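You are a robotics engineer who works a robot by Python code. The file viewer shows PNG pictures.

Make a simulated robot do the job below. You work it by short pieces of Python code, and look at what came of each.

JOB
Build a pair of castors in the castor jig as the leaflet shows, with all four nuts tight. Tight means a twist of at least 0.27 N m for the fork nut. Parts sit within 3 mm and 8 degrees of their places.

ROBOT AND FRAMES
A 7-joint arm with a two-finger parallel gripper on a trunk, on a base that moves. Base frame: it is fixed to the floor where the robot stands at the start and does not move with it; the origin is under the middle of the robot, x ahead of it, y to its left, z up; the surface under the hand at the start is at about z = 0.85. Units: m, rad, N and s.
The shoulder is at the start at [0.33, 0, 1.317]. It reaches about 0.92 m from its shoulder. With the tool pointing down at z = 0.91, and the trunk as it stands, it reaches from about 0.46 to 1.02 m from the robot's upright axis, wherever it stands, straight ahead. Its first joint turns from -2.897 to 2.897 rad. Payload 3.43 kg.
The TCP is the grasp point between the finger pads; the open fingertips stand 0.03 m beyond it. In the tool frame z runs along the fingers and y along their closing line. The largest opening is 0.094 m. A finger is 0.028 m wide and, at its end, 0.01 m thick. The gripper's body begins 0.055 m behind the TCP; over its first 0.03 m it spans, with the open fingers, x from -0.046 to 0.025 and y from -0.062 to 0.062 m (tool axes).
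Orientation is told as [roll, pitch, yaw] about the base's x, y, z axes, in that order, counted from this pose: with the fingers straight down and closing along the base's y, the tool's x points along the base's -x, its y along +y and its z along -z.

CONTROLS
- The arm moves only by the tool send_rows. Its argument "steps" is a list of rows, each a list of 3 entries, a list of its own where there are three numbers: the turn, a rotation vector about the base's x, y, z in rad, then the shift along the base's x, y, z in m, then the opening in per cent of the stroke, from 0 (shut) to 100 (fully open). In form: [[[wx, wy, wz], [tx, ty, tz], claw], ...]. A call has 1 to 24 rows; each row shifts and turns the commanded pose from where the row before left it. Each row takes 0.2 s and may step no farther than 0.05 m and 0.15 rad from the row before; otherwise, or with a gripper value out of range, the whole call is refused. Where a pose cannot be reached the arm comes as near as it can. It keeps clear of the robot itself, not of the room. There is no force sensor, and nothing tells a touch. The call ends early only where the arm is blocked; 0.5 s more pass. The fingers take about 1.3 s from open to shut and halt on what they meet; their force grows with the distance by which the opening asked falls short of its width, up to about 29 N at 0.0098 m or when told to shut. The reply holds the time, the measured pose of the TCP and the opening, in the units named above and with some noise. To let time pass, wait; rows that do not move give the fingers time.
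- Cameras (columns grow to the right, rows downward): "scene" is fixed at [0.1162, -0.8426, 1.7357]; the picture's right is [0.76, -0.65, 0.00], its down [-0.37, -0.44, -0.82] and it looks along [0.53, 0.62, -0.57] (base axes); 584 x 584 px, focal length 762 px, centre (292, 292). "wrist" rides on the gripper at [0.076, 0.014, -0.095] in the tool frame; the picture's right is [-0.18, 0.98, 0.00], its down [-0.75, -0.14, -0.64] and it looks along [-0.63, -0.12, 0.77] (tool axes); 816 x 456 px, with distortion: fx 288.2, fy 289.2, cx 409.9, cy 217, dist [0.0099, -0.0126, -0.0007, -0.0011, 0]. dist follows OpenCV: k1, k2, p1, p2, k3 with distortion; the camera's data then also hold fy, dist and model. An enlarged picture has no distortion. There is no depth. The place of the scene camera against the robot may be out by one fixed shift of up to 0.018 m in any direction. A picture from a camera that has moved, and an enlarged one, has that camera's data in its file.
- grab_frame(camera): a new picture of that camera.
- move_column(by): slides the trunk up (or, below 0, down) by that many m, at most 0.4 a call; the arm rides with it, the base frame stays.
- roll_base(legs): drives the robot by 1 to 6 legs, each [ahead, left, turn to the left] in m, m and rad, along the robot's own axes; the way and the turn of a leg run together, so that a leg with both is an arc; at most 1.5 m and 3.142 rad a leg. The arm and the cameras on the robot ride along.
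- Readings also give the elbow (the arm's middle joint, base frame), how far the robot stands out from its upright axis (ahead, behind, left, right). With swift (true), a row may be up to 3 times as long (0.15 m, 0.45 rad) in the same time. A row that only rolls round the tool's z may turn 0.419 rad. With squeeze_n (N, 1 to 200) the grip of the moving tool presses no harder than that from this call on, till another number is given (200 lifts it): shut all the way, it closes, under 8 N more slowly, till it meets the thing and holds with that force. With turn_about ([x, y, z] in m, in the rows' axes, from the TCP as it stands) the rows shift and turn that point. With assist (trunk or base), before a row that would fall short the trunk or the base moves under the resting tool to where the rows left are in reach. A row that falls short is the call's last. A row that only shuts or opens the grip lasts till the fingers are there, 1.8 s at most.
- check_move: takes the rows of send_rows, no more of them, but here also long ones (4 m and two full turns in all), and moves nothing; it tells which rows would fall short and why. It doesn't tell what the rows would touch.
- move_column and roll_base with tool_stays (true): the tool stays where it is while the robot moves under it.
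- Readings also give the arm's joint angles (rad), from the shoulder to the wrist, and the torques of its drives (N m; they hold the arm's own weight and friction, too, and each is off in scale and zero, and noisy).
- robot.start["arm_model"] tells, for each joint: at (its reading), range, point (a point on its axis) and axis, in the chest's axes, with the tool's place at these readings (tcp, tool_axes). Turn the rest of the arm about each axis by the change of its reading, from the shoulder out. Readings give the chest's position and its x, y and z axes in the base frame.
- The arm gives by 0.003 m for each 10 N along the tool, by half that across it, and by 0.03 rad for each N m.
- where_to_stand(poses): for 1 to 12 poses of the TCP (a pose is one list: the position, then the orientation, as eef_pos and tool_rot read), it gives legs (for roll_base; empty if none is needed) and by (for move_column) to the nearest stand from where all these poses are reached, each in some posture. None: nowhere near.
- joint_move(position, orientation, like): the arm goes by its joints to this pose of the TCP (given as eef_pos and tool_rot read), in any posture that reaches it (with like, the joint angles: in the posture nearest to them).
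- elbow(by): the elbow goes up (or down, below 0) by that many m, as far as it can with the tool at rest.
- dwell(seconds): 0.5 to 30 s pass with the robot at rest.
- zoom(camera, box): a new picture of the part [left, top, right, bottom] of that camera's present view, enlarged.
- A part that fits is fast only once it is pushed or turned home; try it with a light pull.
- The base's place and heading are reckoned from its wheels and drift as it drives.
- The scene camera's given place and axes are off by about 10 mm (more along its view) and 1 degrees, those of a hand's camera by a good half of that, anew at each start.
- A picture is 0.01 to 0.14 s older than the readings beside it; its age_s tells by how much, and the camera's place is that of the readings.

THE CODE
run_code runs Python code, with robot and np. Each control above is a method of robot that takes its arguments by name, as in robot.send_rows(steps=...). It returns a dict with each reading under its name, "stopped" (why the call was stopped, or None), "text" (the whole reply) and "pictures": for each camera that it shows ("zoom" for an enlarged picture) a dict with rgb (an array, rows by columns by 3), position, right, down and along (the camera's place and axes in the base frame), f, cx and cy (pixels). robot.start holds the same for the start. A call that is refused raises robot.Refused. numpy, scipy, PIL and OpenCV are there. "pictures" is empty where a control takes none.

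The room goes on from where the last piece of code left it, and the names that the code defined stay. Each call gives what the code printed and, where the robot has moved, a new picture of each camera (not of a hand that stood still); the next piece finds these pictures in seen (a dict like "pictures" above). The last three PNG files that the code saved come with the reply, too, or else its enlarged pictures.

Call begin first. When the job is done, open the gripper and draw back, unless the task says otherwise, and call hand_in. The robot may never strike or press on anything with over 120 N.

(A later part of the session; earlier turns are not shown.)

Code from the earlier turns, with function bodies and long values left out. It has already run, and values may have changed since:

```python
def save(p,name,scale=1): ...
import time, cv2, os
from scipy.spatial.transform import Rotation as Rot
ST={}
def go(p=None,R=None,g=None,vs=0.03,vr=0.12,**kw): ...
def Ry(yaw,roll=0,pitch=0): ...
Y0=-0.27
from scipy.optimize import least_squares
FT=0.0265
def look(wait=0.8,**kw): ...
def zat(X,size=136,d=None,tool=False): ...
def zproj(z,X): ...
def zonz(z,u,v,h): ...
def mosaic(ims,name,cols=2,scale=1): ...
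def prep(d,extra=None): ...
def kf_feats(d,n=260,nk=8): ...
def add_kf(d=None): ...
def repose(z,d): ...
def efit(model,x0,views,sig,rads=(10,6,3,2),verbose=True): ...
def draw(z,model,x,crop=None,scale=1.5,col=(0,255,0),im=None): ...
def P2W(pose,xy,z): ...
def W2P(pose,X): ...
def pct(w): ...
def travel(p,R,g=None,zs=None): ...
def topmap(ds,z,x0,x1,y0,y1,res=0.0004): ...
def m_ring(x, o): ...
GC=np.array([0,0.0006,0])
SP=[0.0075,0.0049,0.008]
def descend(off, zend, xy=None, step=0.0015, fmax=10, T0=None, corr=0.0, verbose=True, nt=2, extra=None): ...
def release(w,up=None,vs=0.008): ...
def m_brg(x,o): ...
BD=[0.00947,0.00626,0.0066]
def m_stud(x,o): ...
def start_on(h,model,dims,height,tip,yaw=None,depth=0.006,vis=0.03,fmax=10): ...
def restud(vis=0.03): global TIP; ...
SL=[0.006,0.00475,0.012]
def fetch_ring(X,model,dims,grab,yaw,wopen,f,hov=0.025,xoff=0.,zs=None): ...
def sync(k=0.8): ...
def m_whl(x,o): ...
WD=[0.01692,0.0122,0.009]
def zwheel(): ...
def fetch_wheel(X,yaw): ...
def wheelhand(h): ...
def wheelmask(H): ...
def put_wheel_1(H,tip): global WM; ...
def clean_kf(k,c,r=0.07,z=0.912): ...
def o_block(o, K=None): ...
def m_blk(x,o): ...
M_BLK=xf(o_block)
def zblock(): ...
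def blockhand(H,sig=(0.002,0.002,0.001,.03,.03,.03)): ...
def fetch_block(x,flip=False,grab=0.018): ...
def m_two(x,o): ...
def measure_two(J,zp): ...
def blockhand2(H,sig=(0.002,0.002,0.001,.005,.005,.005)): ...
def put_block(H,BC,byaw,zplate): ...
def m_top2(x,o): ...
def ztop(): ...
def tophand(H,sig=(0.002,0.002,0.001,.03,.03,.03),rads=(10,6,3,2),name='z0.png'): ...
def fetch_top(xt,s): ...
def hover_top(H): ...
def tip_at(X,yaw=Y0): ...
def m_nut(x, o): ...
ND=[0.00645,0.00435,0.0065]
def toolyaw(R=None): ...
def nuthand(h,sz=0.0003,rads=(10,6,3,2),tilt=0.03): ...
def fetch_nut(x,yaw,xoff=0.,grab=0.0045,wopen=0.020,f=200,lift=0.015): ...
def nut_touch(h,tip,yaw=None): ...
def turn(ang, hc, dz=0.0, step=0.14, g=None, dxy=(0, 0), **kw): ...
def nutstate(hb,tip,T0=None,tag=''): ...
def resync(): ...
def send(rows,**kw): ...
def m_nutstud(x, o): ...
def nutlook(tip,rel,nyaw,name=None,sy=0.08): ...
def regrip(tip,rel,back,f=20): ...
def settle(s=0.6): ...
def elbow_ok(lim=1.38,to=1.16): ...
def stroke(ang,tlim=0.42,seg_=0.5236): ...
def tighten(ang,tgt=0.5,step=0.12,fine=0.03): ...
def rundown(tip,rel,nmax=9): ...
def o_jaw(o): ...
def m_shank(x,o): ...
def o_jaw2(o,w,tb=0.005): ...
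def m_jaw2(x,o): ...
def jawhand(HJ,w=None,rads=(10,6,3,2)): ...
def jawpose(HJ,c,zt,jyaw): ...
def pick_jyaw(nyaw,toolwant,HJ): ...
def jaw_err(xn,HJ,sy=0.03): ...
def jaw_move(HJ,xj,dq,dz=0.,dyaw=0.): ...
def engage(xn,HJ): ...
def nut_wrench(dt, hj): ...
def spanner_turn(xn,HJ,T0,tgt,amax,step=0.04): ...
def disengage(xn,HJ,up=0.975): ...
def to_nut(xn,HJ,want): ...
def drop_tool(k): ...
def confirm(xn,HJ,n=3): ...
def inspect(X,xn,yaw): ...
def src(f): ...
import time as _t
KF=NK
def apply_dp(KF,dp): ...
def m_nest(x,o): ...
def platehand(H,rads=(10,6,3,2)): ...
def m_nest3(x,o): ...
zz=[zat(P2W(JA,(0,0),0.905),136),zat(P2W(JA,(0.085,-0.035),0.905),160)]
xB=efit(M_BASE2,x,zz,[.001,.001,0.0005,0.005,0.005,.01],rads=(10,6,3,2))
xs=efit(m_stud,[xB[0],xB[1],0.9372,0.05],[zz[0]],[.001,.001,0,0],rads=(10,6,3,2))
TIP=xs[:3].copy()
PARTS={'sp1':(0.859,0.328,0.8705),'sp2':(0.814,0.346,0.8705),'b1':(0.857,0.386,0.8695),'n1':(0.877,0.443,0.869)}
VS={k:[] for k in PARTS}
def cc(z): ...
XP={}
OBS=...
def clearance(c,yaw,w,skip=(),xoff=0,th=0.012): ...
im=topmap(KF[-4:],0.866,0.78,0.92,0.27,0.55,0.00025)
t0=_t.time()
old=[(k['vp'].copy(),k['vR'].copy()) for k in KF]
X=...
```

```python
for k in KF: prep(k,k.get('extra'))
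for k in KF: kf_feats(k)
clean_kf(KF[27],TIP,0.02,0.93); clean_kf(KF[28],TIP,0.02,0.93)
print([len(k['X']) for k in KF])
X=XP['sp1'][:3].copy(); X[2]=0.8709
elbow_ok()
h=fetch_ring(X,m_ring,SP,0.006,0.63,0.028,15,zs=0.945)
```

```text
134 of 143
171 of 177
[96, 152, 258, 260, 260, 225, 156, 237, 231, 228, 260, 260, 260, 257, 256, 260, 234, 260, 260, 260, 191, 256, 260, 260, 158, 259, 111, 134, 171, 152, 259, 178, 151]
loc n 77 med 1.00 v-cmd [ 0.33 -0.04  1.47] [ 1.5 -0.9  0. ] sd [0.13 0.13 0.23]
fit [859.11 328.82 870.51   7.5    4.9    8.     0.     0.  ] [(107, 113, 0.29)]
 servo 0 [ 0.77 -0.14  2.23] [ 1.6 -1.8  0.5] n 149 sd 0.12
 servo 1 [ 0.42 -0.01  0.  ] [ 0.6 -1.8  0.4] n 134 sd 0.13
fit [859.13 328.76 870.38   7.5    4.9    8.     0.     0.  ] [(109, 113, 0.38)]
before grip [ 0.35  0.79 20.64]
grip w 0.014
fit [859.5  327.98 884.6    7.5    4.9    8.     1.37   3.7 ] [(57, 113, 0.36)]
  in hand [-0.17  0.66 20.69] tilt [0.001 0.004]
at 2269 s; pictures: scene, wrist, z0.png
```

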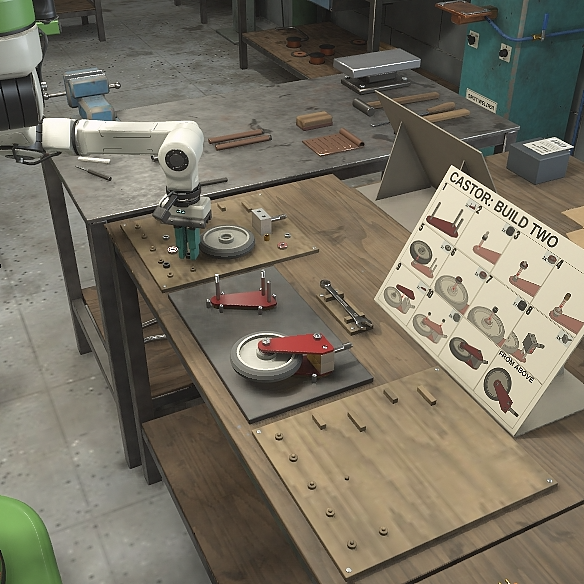

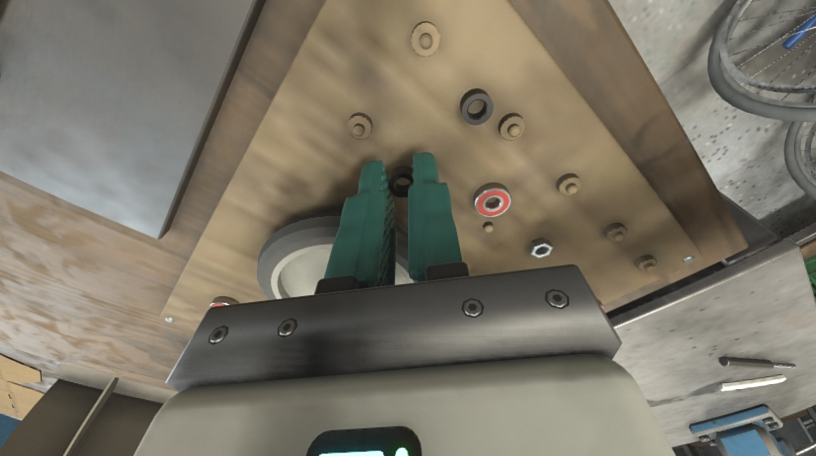

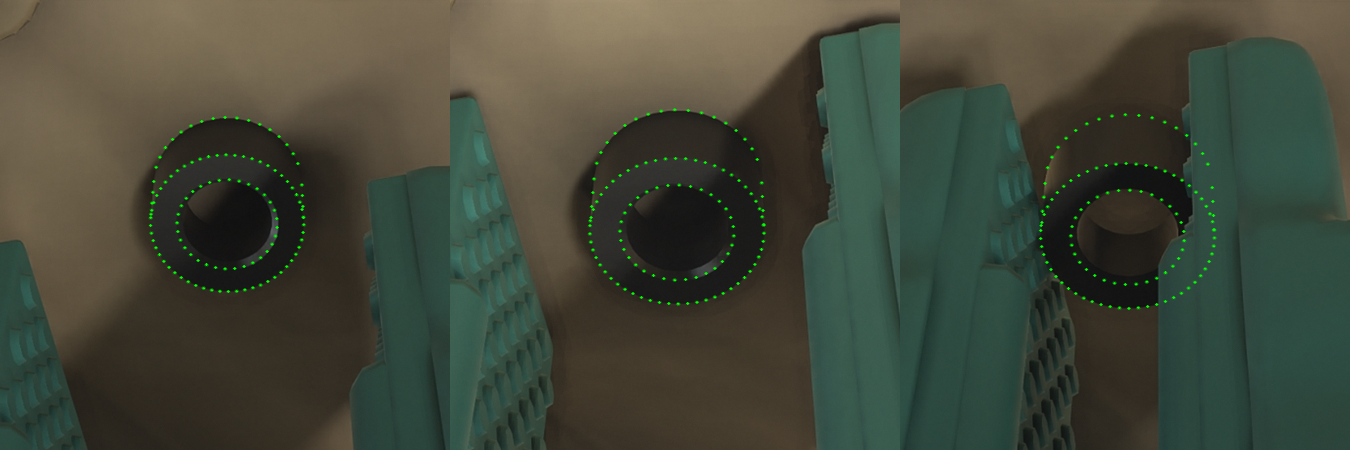

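```python
repose(zz[0],KF[28]); xs=efit(m_stud,[*TIP,0.05],[zz[0]],[.001,.001,0,0],rads=(10,6,3,2)); TIP=xs[:3].copy()
OBS.pop('sp1')
ok,h,hb,T0=start_on(h,m_ring,SP,0.008,TIP,depth=0.006,vis=0.05)
print(ok,ST['q'])
```

```text
fit [809.64 158.11 937.2   50.  ] [(60, 60, 0.55)]
fit [809.3  157.85 948.73   7.5    4.9    8.    -5.68  -5.77] [(65, 113, 0.63)]
  in hand [-0.18  0.73 20.71] tilt [-0.006 -0.006]
 servo 0 [-0.38 -0.24  1.49] [1.3 0.2 3.2] n 226 sd 0.08
 servo 1 [-0.   -0.29 -0.27] [1.5 0.3 3.4] n 211 sd 0.09
  at [  0.24  -0.28 937.63] lag 0.64 F [-0.5  0.4 -0.6] w 0.014
  at [  0.38  -0.31 936.28] lag 0.79 F [ 0.1 -0.  -0.1] w 0.014
  at [ -0.06  -0.24 934.25] lag 0.27 F [0.3 0.6 0.2] w 0.014
  at [  0.04  -0.23 932.88] lag 0.40 F [ 0.3 -1.   0.7] w 0.014
  at [  0.25  -0.23 931.59] lag 0.61 F [ 1.2 -0.8 -0.2] w 0.014
ok True
fit [810.31 157.55 938.81   7.5    4.9    8.    -5.34 -10.25] [(70, 113, 0.34)]
  in hand [-0.67  0.53 21.49] tilt [-0.005 -0.01 ]
True [-0.988  1.117  1.751  2.157 -1.096 -1.682 -1.18 ]
at 2286 s; pictures: scene, wrist, z1.png
```

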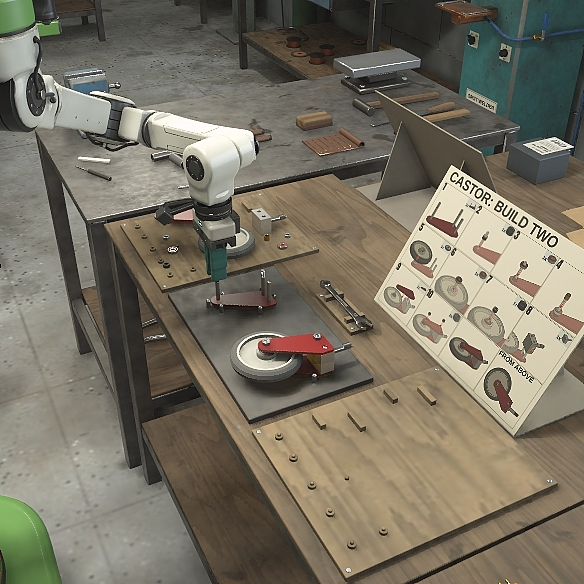

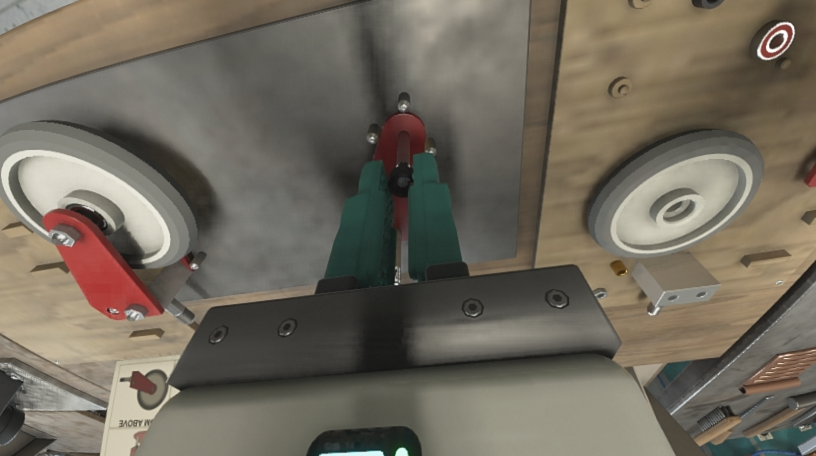

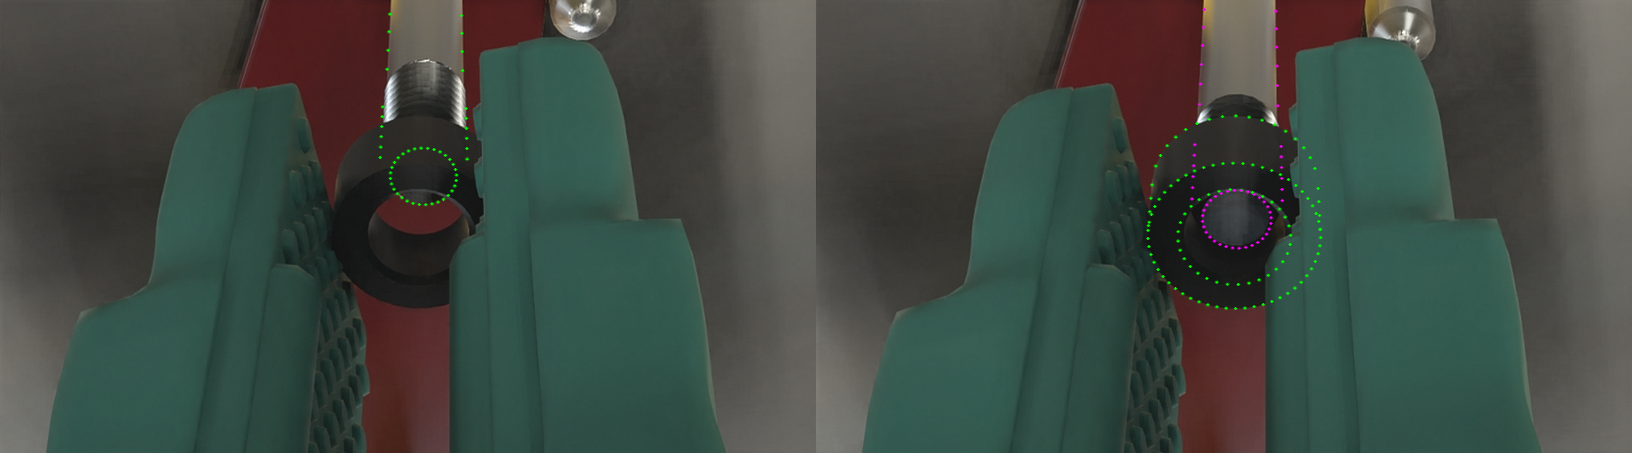

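```python
ok,T0=descend(hb,0.8828,TIP[:2],step=0.006,corr=0.5,nt=1,T0=T0)
print(ok)
if ok:
    release(0.024,0.974)
    z,x=restud(0.045)
    xr=efit(m_ring,[TIP[0],TIP[1],0.8887,*SP,0,0],[z],[.0005,.0005,.001,0,0,0,0,0],rads=(10,6,3,2))
    save(draw(z,m_ring,xr,scale=1,im=draw(z,m_stud,x,scale=1),col=(255,0,255)),'z0.png')
```

```text
at [  0.52  -0.64 925.95] lag 0.96 F [ 0.6  0.8 -2.3] w 0.014
  at [ -0.29   0.65 919.34] lag 0.36 F [ 3.2 -0.9  0.4] w 0.014
  at [ -0.55  -0.63 913.04] lag 0.06 F [ 0.3 -1.9  1.4] w 0.014
  at [ -0.67   0.11 906.56] lag -0.42 F [ 3.2 -0.4 -1. ] w 0.014
  at [  0.11  -0.23 901.57] lag 0.58 F [ 1.7 -0.1 -0.7] w 0.014
  at [  0.48   0.13 895.79] lag 0.80 F [0.7 2.6 1.3] w 0.014
  at [ -0.23   1.45 889.63] lag 0.64 F [2.3 0.5 0.6] w 0.014
  at [ -0.4    0.09 882.99] lag 0.01 F [ 3.3 -1.7 -0.5] w 0.014
True
loc n 226 med 0.50 v-cmd [-0.65 -0.19  0.82] [1.3 0.1 3.2] sd [0.09 0.08 0.06]
fit [808.94 158.87 937.18  45.  ] [(59, 60, 0.47)]
fit [809.94 158.42 887.16   7.5    4.9    8.     0.     0.  ] [(96, 113, 0.43)]
at 2303 s; pictures: scene, wrist, z0.png
```

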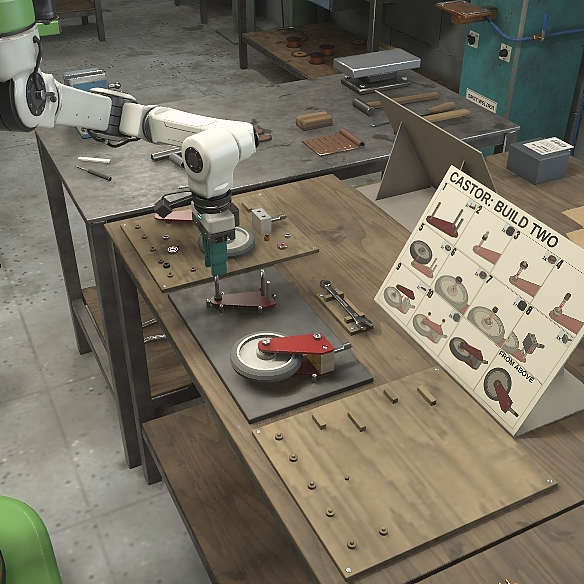

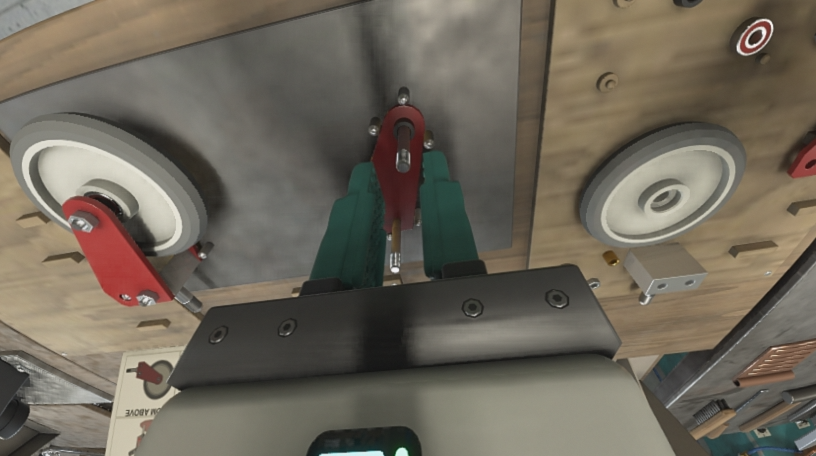

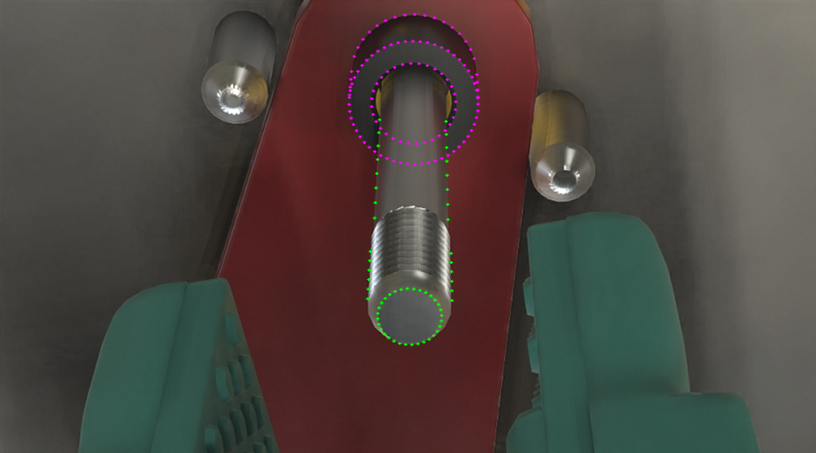

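```python
X=XP['b1'][:3].copy(); X[2]=0.8698
h=fetch_ring(X,m_brg,BD,0.005,0.53,0.031,15)
OBS.pop('b1')
ok,h,hb,T0=start_on(h,m_brg,BD,0.007,TIP,depth=0.006,vis=0.04)
print(ok,ST['q'])
```

```text
loc n 132 med 1.52 v-cmd [ 0.21 -0.42  1.27] [-2.4  1.8  0.6] sd [0.13 0.14 0.19]
fit [856.83 386.83 869.68   9.47   6.26   6.6    0.     0.  ] [(113, 113, 0.41)]
 servo 0 [0.19 0.03 2.53] [-2.1  1.4  0.5] n 172 sd 0.08
 servo 1 [0.49 0.22 0.59] [-1.9  1.3  0.4] n 171 sd 0.09
fit [856.89 386.69 869.69   9.47   6.26   6.6    0.     0.  ] [(112, 113, 0.45)]
before grip [ 0.55  0.51 22.09]
grip w 0.0211
fit [856.05 386.31 884.89   9.47   6.26   6.6   11.8   -6.97] [(102, 113, 0.19)]
  in hand [-0.24  0.65 21.73] tilt [ 0.012 -0.007]
fit [808.62 158.67 948.17   9.47   6.26   6.6   -6.56 -13.1 ] [(101, 113, 0.23)]
  in hand [-0.22  0.65 21.69] tilt [-0.007 -0.013]
 servo 0 [-0.25 -0.12  2.02] [-6.3 -1.6  3.9] n 236 sd 0.09
 servo 1 [-0.2  -0.11  0.58] [-0.6  4.3  4. ] n 229 sd 0.09
  at [ -0.02  -0.14 938.52] lag 1.91 F [-0.7  1.6  0. ] w 0.0211
  at [ -0.63   0.62 937.1 ] lag 1.99 F [0.4 1.8 1.1] w 0.0211
  at [ -0.25  -0.7  935.67] lag 2.06 F [-0.1  1.4  0.1] w 0.0211
  at [  0.07  -0.76 933.97] lag 1.86 F [1.  1.2 0.6] w 0.0211
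  at [ -0.07  -0.08 932.18] lag 1.57 F [2.  0.3 0.6] w 0.0211
  at [  0.06  -0.16 930.74] lag 1.13 F [ 0.5  0.6 -1.3] w 0.0211
ok True
fit [808.9  158.79 937.96   9.47   6.26   6.6    1.4   -5.31] [(101, 113, 0.22)]
  in hand [-0.09  0.69 21.46] tilt [ 0.001 -0.005]
True [-0.993  1.115  1.754  2.157 -1.098 -1.681 -1.176]
at 2333 s; pictures: scene, wrist, z0.png, z1.png
```

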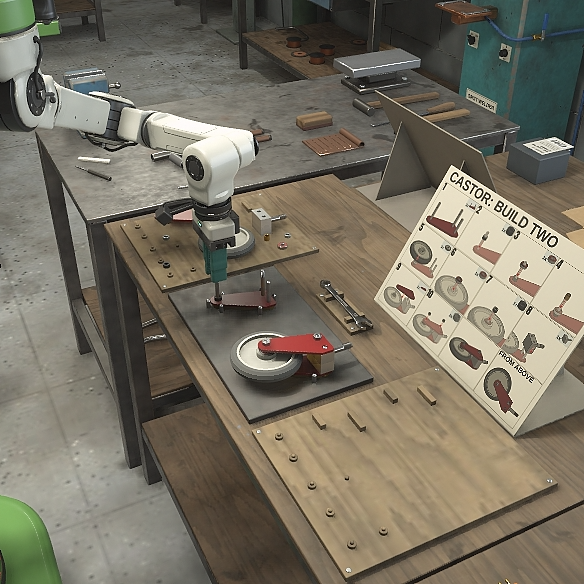

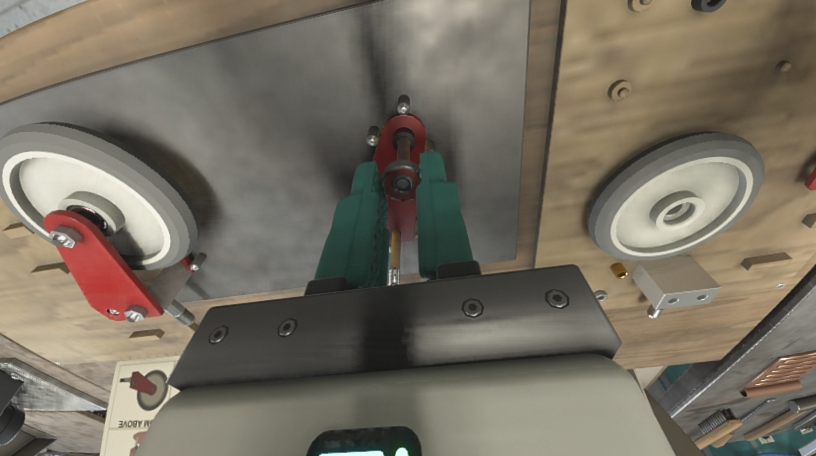

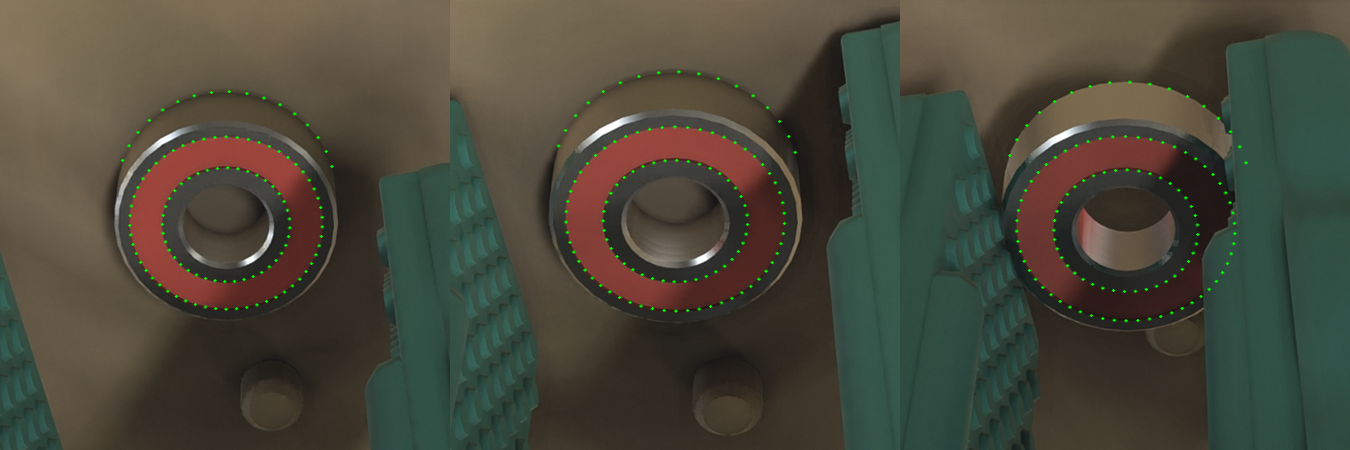

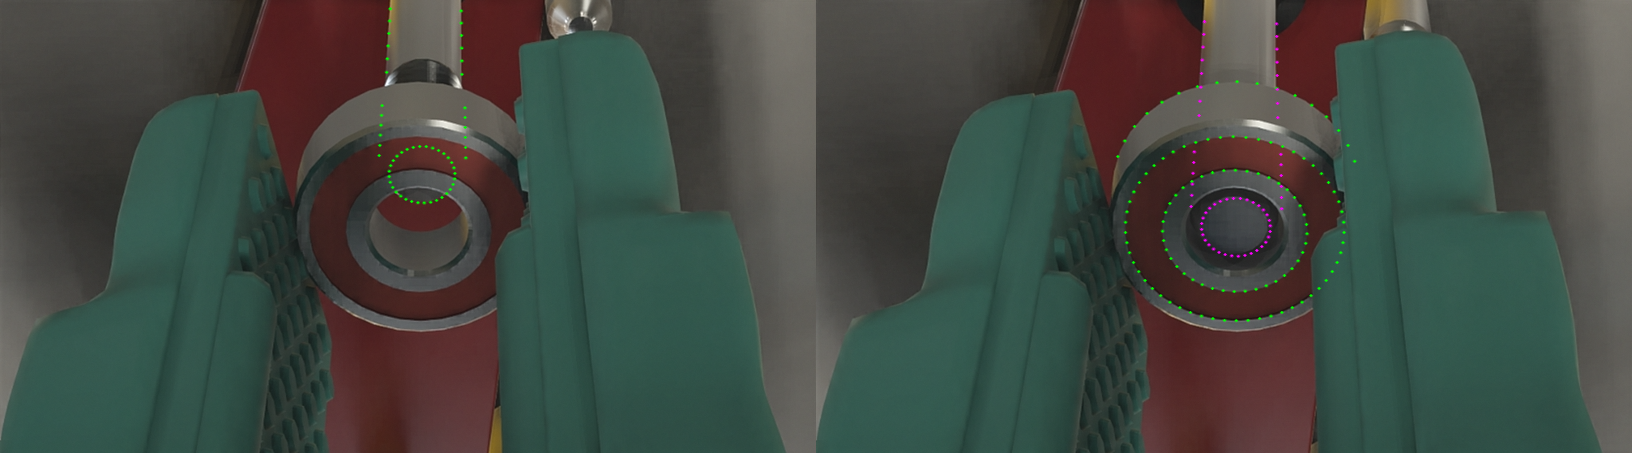

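```python
ok,T0=descend(hb,0.8897,TIP[:2],step=0.005,corr=0.5,nt=1,T0=T0)
print(ok)
if ok:
    release(0.031,0.974)
    z,x=restud(0.038)
    xr=efit(m_brg,[TIP[0],TIP[1],0.8957,*BD,0,0],[z],[.0005,.0005,.001,0,0,0,0,0],rads=(10,6,3,2))
    save(draw(z,m_brg,xr,scale=1,im=draw(z,m_stud,x,scale=1),col=(255,0,255)),'z0.png')
    PARTS={'sl':(1.042,0.293,0.8745),'b2':(1.047,0.247,0.8695),'n2':(1.086,0.274,0.869),'blk':(1.06,0.338,0.9045)}
    VS2={k:[] for k in PARTS}
    travel([1.06,0.28,0.985],Ry(Y0),pct(0.09))
    for p,yw in [((1.07,0.285,0.965),Y0),((1.06,0.30,0.965),1.0)]:
        elbow_ok(); go(p,Ry(yw),vs=0.02); d=look(); sync(0.3); add_kf()
        for k in PARTS: VS2[k].append(zat(PARTS[k],110 if k!='blk' else 240))
    mosaic([cc(VS2[k][i]) for i in (0,1) for k in PARTS],'z1.png',4)
```

```text
at [  0.55  -0.27 926.74] lag 2.12 F [0.9 1.3 0.3] w 0.0211
  at [ -0.21  -0.25 921.67] lag 2.06 F [1.6 0.2 1. ] w 0.0211
  at [  0.13  -0.24 915.89] lag 1.27 F [1.6 1.2 0.9] w 0.0211
  at [ -0.33  -0.69 910.59] lag 0.98 F [ 1.5  0.9 -0.4] w 0.0211
  at [  0.38   0.15 905.39] lag 0.78 F [3.5 0.2 0.1] w 0.0211
  at [ -0.06  -0.02 900.07] lag 0.46 F [ 3.9  1.4 -0.8] w 0.0211
  at [  0.76   0.19 894.84] lag 0.22 F [ 2.5  0.4 -0. ] w 0.0211
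  at [  0.05   0.07 889.71] lag 0.10 F [ 2.5 -1.6  0.4] w 0.0211
True
loc n 233 med 0.50 v-cmd [-0.02 -0.33  0.45] [-0.3  3.5  3.8] sd [0.09 0.07 0.07]
fit [808.89 158.89 937.17  38.  ] [(59, 60, 0.58)]
fit [808.8  158.54 894.67   9.47   6.26   6.6    0.     0.  ] [(98, 113, 0.17)]
loc n 110 med 1.73 v-cmd [ 0.17 -2.45  1.65] [-2.5  1.3  3.2] sd [0.28 0.34 0.38]
loc n 93 med 1.15 v-cmd [-0.03 -0.42  0.51] [-3.  -1.1  0.6] sd [0.35 0.28 0.46]
at 2357 s; pictures: scene, wrist, z0.png, z1.png
```

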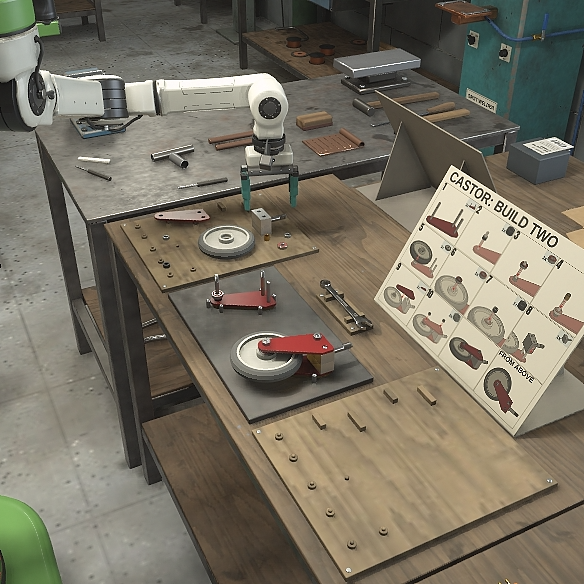

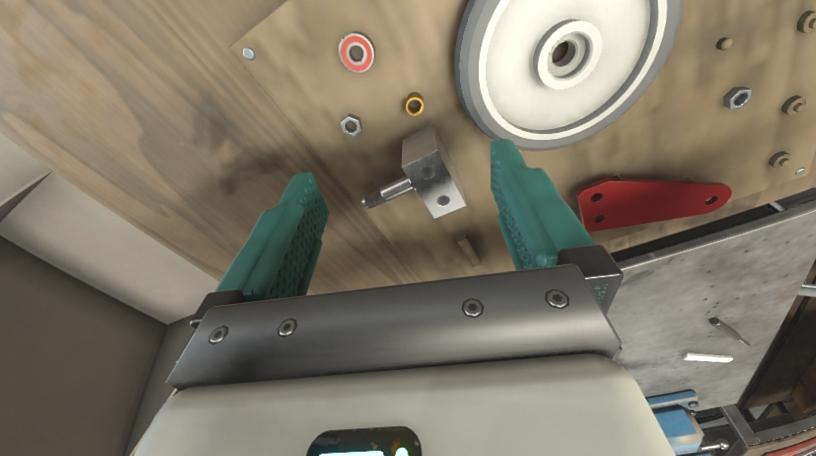

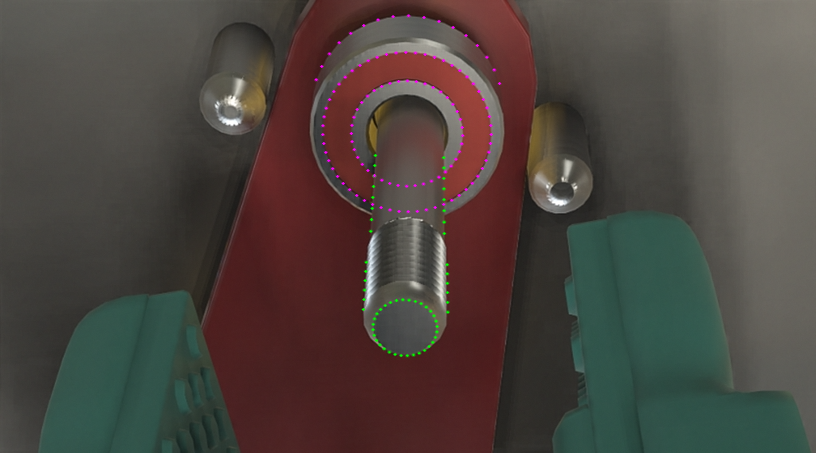

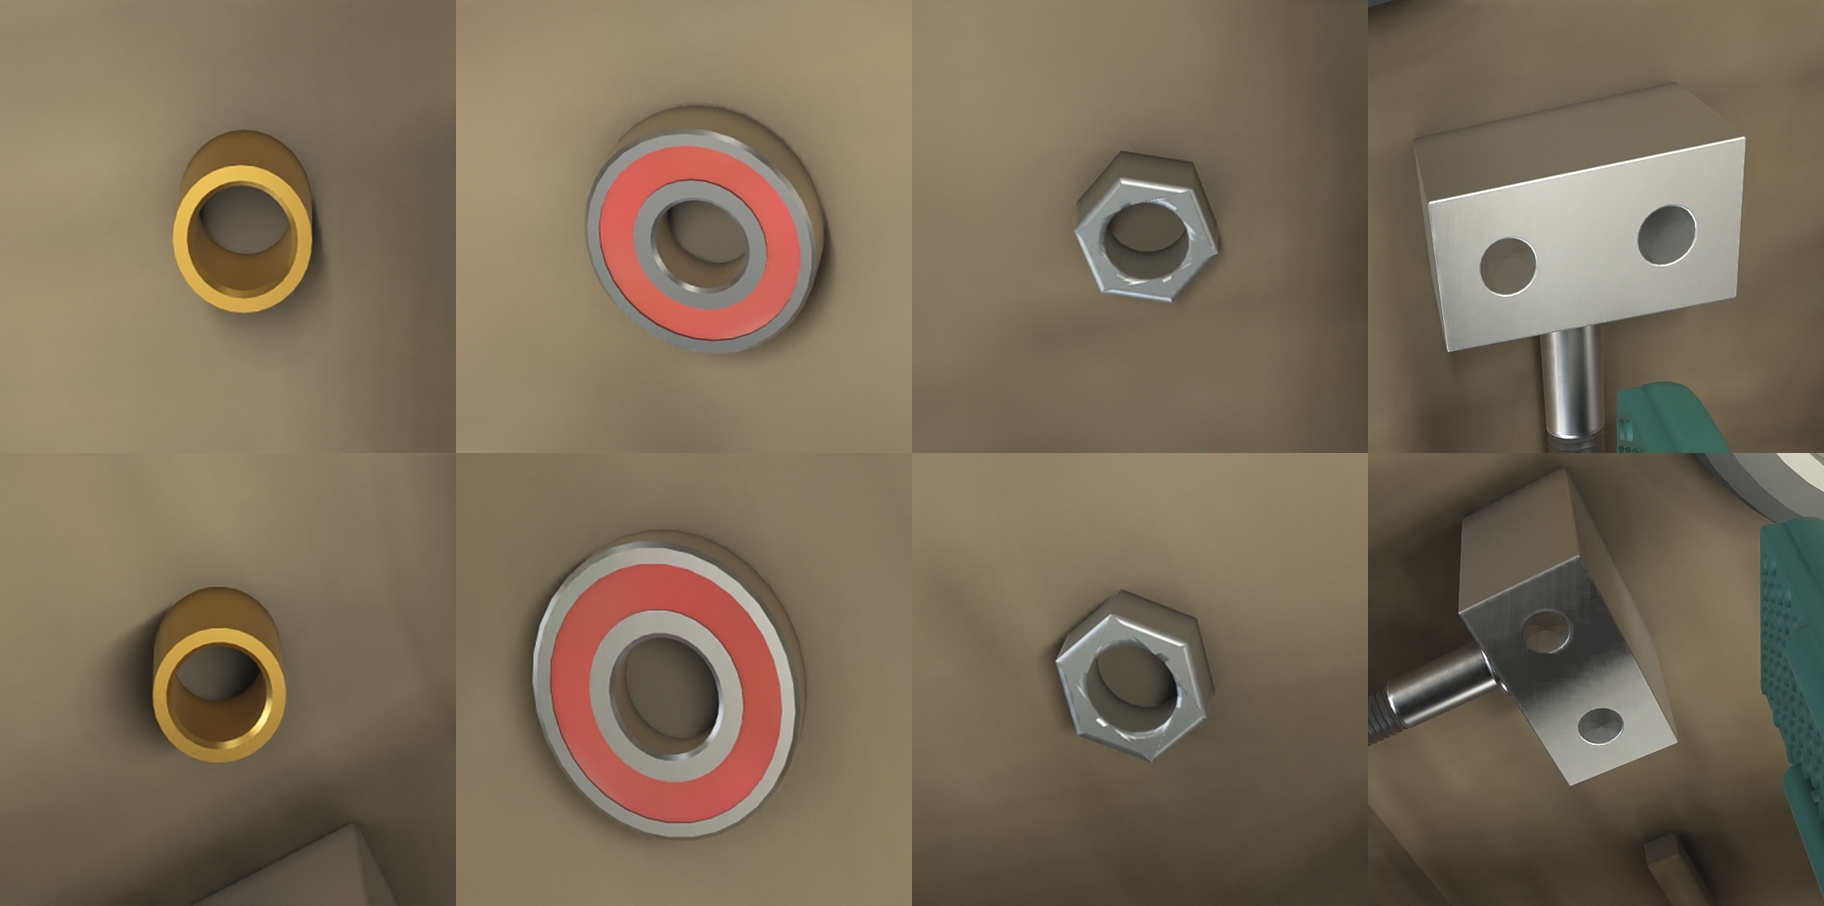

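```python
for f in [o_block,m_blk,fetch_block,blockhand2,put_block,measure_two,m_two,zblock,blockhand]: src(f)
X0=zonz(VS2['sl'][0],180+243,238,0.8745); XP['sl']=efit(m_ring,[*X0,*SL,0,0],VS2['sl'],[.002,.002,.001,0,0,0,.0,.0],rads=(14,10,6,3,2))
X0=zonz(VS2['b2'][0],180+243,237,0.8695); XP['b2']=efit(m_brg,[*X0,*BD,0,0],VS2['b2'],[.002,.002,.001,0,0,0,.0,.0],rads=(14,10,6,3,2))
X0=zonz(VS2['n2'][0],180+234,240,0.869); c0=zonz(VS2['n2'][0],180+306,254,0.869)-X0
XP['n2']=efit(m_nut,[*X0,*ND,0,0,np.arctan2(c0[1],c0[0])],VS2['n2'],[.002,.002,.001,0,0,0,.0,.0,.1],rads=(14,10,6,3,2))
z=VS2['blk'][0]; cs=np.array([zonz(z,180+u-1368,v,0.9045) for u,v in [(1429,202),(1745,138),(1736,296),(1448,351)]]); print(cs)
print(np.linalg.norm(np.diff(np.r_[cs,cs[:1]],axis=0),axis=1))
```

```text
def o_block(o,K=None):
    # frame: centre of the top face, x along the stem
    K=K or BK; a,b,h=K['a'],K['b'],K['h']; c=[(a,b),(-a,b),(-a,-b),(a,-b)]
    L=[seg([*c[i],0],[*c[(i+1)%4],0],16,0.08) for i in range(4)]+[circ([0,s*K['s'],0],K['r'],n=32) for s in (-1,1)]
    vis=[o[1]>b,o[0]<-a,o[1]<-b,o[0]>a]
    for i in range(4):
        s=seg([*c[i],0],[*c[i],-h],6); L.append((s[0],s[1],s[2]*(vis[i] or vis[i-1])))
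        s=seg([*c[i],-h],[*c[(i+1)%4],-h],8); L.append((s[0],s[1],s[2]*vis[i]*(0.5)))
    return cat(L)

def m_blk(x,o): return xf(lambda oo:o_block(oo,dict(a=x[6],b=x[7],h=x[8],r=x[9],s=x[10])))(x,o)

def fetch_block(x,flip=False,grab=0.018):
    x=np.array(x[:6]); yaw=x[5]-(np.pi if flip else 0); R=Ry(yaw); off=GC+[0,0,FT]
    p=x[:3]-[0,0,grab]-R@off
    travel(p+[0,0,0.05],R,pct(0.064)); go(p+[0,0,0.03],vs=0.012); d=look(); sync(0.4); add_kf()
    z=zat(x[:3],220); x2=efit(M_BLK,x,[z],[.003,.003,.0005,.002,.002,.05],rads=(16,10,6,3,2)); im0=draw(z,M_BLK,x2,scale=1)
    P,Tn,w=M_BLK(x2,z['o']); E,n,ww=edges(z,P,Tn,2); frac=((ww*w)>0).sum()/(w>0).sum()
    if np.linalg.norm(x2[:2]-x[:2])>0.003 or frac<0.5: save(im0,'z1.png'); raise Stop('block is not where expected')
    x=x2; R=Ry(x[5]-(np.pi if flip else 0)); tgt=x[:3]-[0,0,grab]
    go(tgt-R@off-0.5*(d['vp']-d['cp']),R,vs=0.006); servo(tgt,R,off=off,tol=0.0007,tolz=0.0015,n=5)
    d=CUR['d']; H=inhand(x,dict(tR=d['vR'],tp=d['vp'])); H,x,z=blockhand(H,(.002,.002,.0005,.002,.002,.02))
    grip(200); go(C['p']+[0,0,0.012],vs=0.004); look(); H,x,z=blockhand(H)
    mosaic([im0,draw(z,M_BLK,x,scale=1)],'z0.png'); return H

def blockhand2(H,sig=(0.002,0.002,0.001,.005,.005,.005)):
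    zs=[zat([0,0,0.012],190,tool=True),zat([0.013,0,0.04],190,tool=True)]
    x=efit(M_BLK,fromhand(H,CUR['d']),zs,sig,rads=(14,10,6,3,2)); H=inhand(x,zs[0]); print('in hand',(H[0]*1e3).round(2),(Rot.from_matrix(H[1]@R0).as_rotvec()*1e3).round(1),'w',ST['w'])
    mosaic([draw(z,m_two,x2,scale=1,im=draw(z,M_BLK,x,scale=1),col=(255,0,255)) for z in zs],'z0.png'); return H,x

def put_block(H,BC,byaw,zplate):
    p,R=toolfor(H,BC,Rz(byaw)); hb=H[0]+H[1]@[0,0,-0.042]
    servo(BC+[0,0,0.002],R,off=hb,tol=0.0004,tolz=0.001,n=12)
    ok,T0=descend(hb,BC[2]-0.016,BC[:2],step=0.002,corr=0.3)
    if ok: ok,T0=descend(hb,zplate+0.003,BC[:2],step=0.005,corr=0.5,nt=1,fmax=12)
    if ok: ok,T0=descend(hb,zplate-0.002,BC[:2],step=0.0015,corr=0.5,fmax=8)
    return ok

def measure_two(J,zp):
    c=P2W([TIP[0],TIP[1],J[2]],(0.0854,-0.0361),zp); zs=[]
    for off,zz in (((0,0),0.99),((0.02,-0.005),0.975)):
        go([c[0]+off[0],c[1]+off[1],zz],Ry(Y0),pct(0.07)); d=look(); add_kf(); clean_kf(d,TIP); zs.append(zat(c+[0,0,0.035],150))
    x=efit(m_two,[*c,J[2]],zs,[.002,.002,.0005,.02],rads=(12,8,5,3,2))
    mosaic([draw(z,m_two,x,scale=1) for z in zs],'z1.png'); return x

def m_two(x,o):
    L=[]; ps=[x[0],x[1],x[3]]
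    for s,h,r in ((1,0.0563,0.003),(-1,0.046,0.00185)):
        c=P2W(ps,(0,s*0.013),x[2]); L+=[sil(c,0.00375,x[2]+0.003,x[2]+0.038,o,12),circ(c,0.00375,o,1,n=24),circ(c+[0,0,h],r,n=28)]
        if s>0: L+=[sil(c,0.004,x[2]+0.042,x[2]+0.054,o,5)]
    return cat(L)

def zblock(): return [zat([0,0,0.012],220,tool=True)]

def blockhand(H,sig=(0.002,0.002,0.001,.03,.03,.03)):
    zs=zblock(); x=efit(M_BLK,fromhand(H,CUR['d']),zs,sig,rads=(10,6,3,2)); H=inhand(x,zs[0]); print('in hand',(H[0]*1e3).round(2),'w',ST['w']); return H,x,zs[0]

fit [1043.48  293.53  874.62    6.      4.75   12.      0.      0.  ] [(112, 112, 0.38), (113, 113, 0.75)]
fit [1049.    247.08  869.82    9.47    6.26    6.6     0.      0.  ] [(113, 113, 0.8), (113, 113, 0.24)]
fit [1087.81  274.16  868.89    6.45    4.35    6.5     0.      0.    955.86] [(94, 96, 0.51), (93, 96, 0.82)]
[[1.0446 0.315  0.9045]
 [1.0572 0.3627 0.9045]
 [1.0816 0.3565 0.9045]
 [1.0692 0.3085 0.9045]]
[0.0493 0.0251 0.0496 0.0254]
at 2357 s; pictures: none, as the robot has not moved
```

```python
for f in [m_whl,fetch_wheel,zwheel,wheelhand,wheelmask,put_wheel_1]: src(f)
xb=np.array([1.0632,0.3357,0.9045,0,0,-0.255]); XP['blk']=efit(M_BLK,xb,VS2['blk'],[.002,.002,.001,0.0,0.0,.03],rads=(10,6,3,2))
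d=look()
z=zat([0,ST['w']/2+0.008,0.005],200,tool=True)
im=z['rgb'].copy()
for yy in (0,0.01,0.015,0.02):
    for zz_ in np.arange(FT,-0.04,-0.005):
        P=d['vp']+d['vR']@np.array([0.014,GC[1]+ST['w']/2+yy,zz_]); u,v=zproj(z,P[None])[0]; cv2.circle(im,(int(u),int(v)),2,(255,255,0) if yy in (0,0.01) else (255,0,0),-1)
z2=zat([0.958,0.327,0.8885],260)
xw=efit(m_whl,[*zonz(z2,408,228,0.8885),*WD,0,0],[z2],[.004,.004,.0005,0,0,0,0,0],rads=(20,14,10,6,3,2))
mosaic([im,draw(z2,m_whl,xw,scale=1)],'z0.png')
```

```text
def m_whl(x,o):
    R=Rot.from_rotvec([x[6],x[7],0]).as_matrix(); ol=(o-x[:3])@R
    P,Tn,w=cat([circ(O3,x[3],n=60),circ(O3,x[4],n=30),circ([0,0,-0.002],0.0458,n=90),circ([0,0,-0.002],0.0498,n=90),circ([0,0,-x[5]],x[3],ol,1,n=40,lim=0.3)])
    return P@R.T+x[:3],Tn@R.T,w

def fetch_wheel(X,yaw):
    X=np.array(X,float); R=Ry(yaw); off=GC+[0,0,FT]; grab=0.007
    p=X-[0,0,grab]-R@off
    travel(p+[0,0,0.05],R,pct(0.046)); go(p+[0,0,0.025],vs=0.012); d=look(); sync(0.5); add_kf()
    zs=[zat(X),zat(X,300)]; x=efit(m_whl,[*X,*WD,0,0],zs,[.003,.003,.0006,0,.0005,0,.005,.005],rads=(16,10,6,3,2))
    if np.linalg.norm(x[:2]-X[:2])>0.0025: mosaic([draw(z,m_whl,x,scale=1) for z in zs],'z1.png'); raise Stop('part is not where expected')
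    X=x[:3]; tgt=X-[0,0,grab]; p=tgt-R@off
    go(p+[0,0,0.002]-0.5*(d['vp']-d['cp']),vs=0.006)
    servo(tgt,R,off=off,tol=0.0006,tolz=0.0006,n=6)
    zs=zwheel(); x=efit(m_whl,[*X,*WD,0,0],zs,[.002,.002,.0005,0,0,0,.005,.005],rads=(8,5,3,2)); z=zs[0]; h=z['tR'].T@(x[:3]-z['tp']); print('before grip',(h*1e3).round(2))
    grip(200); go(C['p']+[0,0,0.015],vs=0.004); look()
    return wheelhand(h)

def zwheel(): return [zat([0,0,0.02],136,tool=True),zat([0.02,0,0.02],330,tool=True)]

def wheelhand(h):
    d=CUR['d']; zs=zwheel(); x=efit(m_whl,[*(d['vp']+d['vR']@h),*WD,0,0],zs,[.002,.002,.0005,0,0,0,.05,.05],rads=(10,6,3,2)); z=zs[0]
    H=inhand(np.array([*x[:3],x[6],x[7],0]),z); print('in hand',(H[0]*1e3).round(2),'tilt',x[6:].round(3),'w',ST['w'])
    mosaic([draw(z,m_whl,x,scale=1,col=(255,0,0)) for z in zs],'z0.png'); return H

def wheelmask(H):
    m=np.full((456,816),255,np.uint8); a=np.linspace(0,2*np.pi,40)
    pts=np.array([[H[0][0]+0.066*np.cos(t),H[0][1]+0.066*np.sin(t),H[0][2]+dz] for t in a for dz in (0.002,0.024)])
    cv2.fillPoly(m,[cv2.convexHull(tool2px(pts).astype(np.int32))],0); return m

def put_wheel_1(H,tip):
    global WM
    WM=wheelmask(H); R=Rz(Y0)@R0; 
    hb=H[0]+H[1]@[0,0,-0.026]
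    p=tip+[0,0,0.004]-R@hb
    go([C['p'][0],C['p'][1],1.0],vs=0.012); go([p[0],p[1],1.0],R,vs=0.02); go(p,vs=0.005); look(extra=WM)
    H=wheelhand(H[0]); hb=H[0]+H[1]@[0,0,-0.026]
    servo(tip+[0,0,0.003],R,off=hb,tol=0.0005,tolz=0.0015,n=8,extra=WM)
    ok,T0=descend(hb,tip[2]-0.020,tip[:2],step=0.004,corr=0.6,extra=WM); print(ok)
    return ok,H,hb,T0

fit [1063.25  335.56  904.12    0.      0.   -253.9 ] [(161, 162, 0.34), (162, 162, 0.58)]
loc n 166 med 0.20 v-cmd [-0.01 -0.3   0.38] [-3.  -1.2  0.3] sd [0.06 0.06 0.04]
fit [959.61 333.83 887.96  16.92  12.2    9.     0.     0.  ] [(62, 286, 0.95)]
at 2358 s; pictures: scene, wrist, z0.png
```

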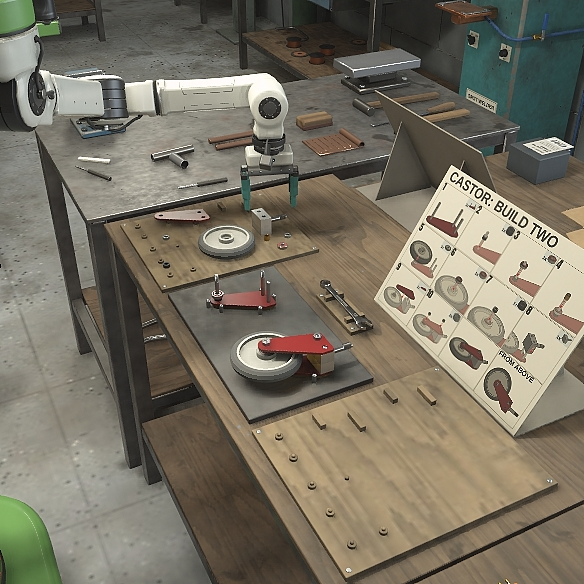

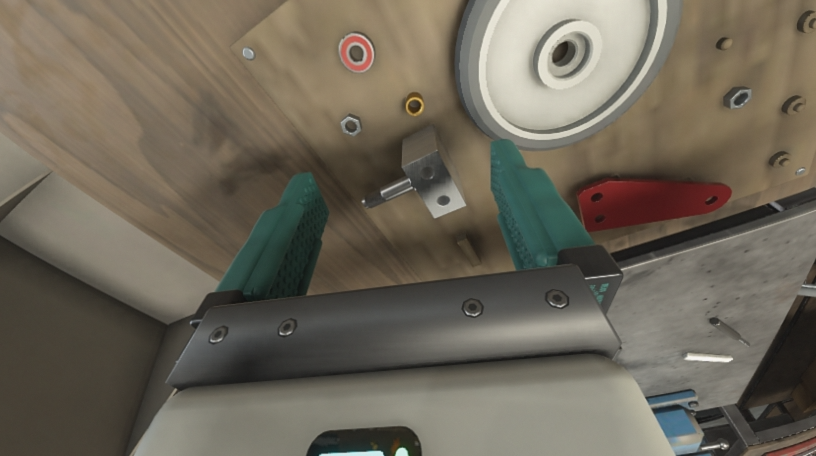

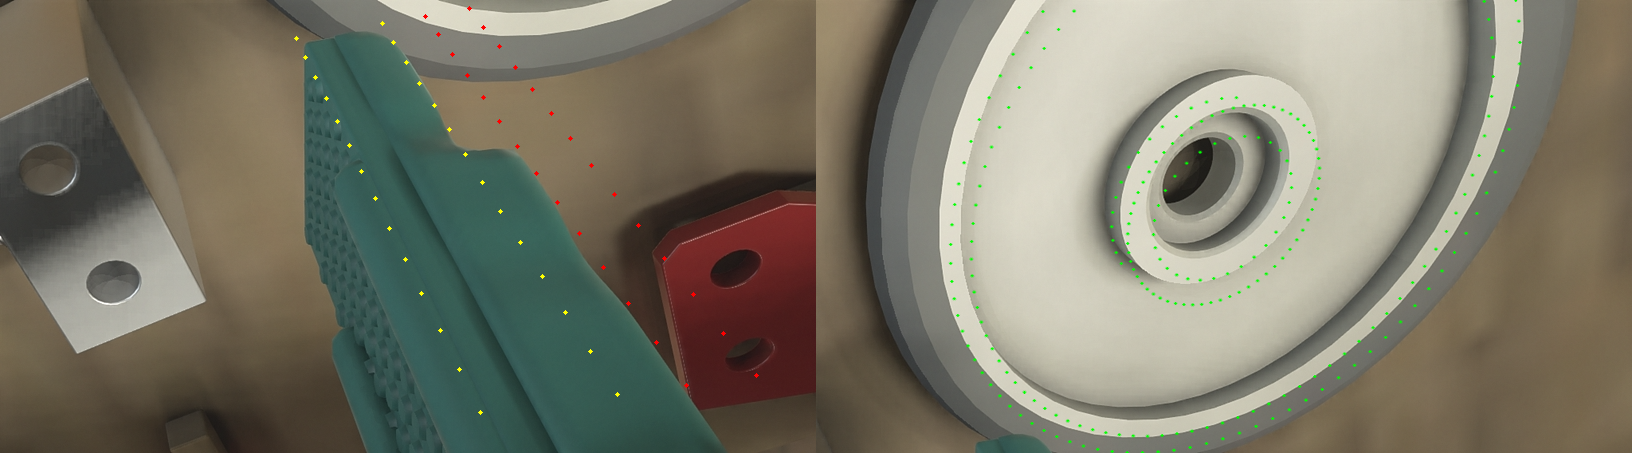

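```python
xw=efit(m_whl,[*zonz(z2,402,178,0.8885),*WD,0,0],[z2],[.004,.004,.0005,0,0,0,0,0],rads=(14,10,6,3,2)); XP['wh']=xw
OBS['wheel']=(xw[0],xw[1],0.063); OBS['b2']=(*XP['b2'][:2],0.011); OBS['n2']=(*XP['n2'][:2],0.0075)
bp=XP['blk'][[0,1,5]]
for i,q in enumerate([(a,b) for a in np.linspace(-0.013,0.013,7) for b in (-0.025,)]+[(a,b) for a in (-0.013,0.013) for b in np.linspace(-0.025,0.025,11)]): OBS['k%d'%i]=(*P2W(bp,q,0)[:2],0.0)
print(clearance(XP['sl'],1.317,0.020,xoff=-0.002,th=0.0105), clearance(XP['sl'],1.317,0.020,xoff=0,th=0.0105))
X=XP['sl'][:3].copy()
h=fetch_ring(X,m_ring,SL,0.009,1.317,0.020,15,hov=0.025,xoff=0.001,zs=0.965)
```

```text
fit [958.86 328.31 889.63  16.92  12.2    9.     0.     0.  ] [(225, 286, 0.22)]
(np.float64(0.007137614372848072), 'wheel') (np.float64(0.006646335426259359), 'k5')
loc n 105 med 1.50 v-cmd [ 0.71 -0.32  1.19] [-2.7 -3.2  0.7] sd [0.19 0.14 0.2 ]
fit [1043.5   293.62  874.15    6.      4.75   12.      0.      0.  ] [(112, 113, 0.31)]
 servo 0 [ 0.14 -0.11  0.95] [-2.1 -3.4  0.5] n 156 sd 0.09
 servo 1 [0.37 0.58 0.49] [-2.4 -3.2  0.6] n 157 sd 0.09
fit [1043.56  293.62  874.01    6.      4.75   12.      0.      0.  ] [(109, 113, 0.29)]
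before grip [ 1.65  0.73 18.13]
grip w 0.0105
fit [1043.48  294.43  888.23    6.      4.75   12.      4.46    3.55] [(65, 113, 0.28)]
  in hand [ 1.4   0.49 18.26] tilt [0.004 0.004]
at 2368 s; pictures: scene, wrist, z0.png
```

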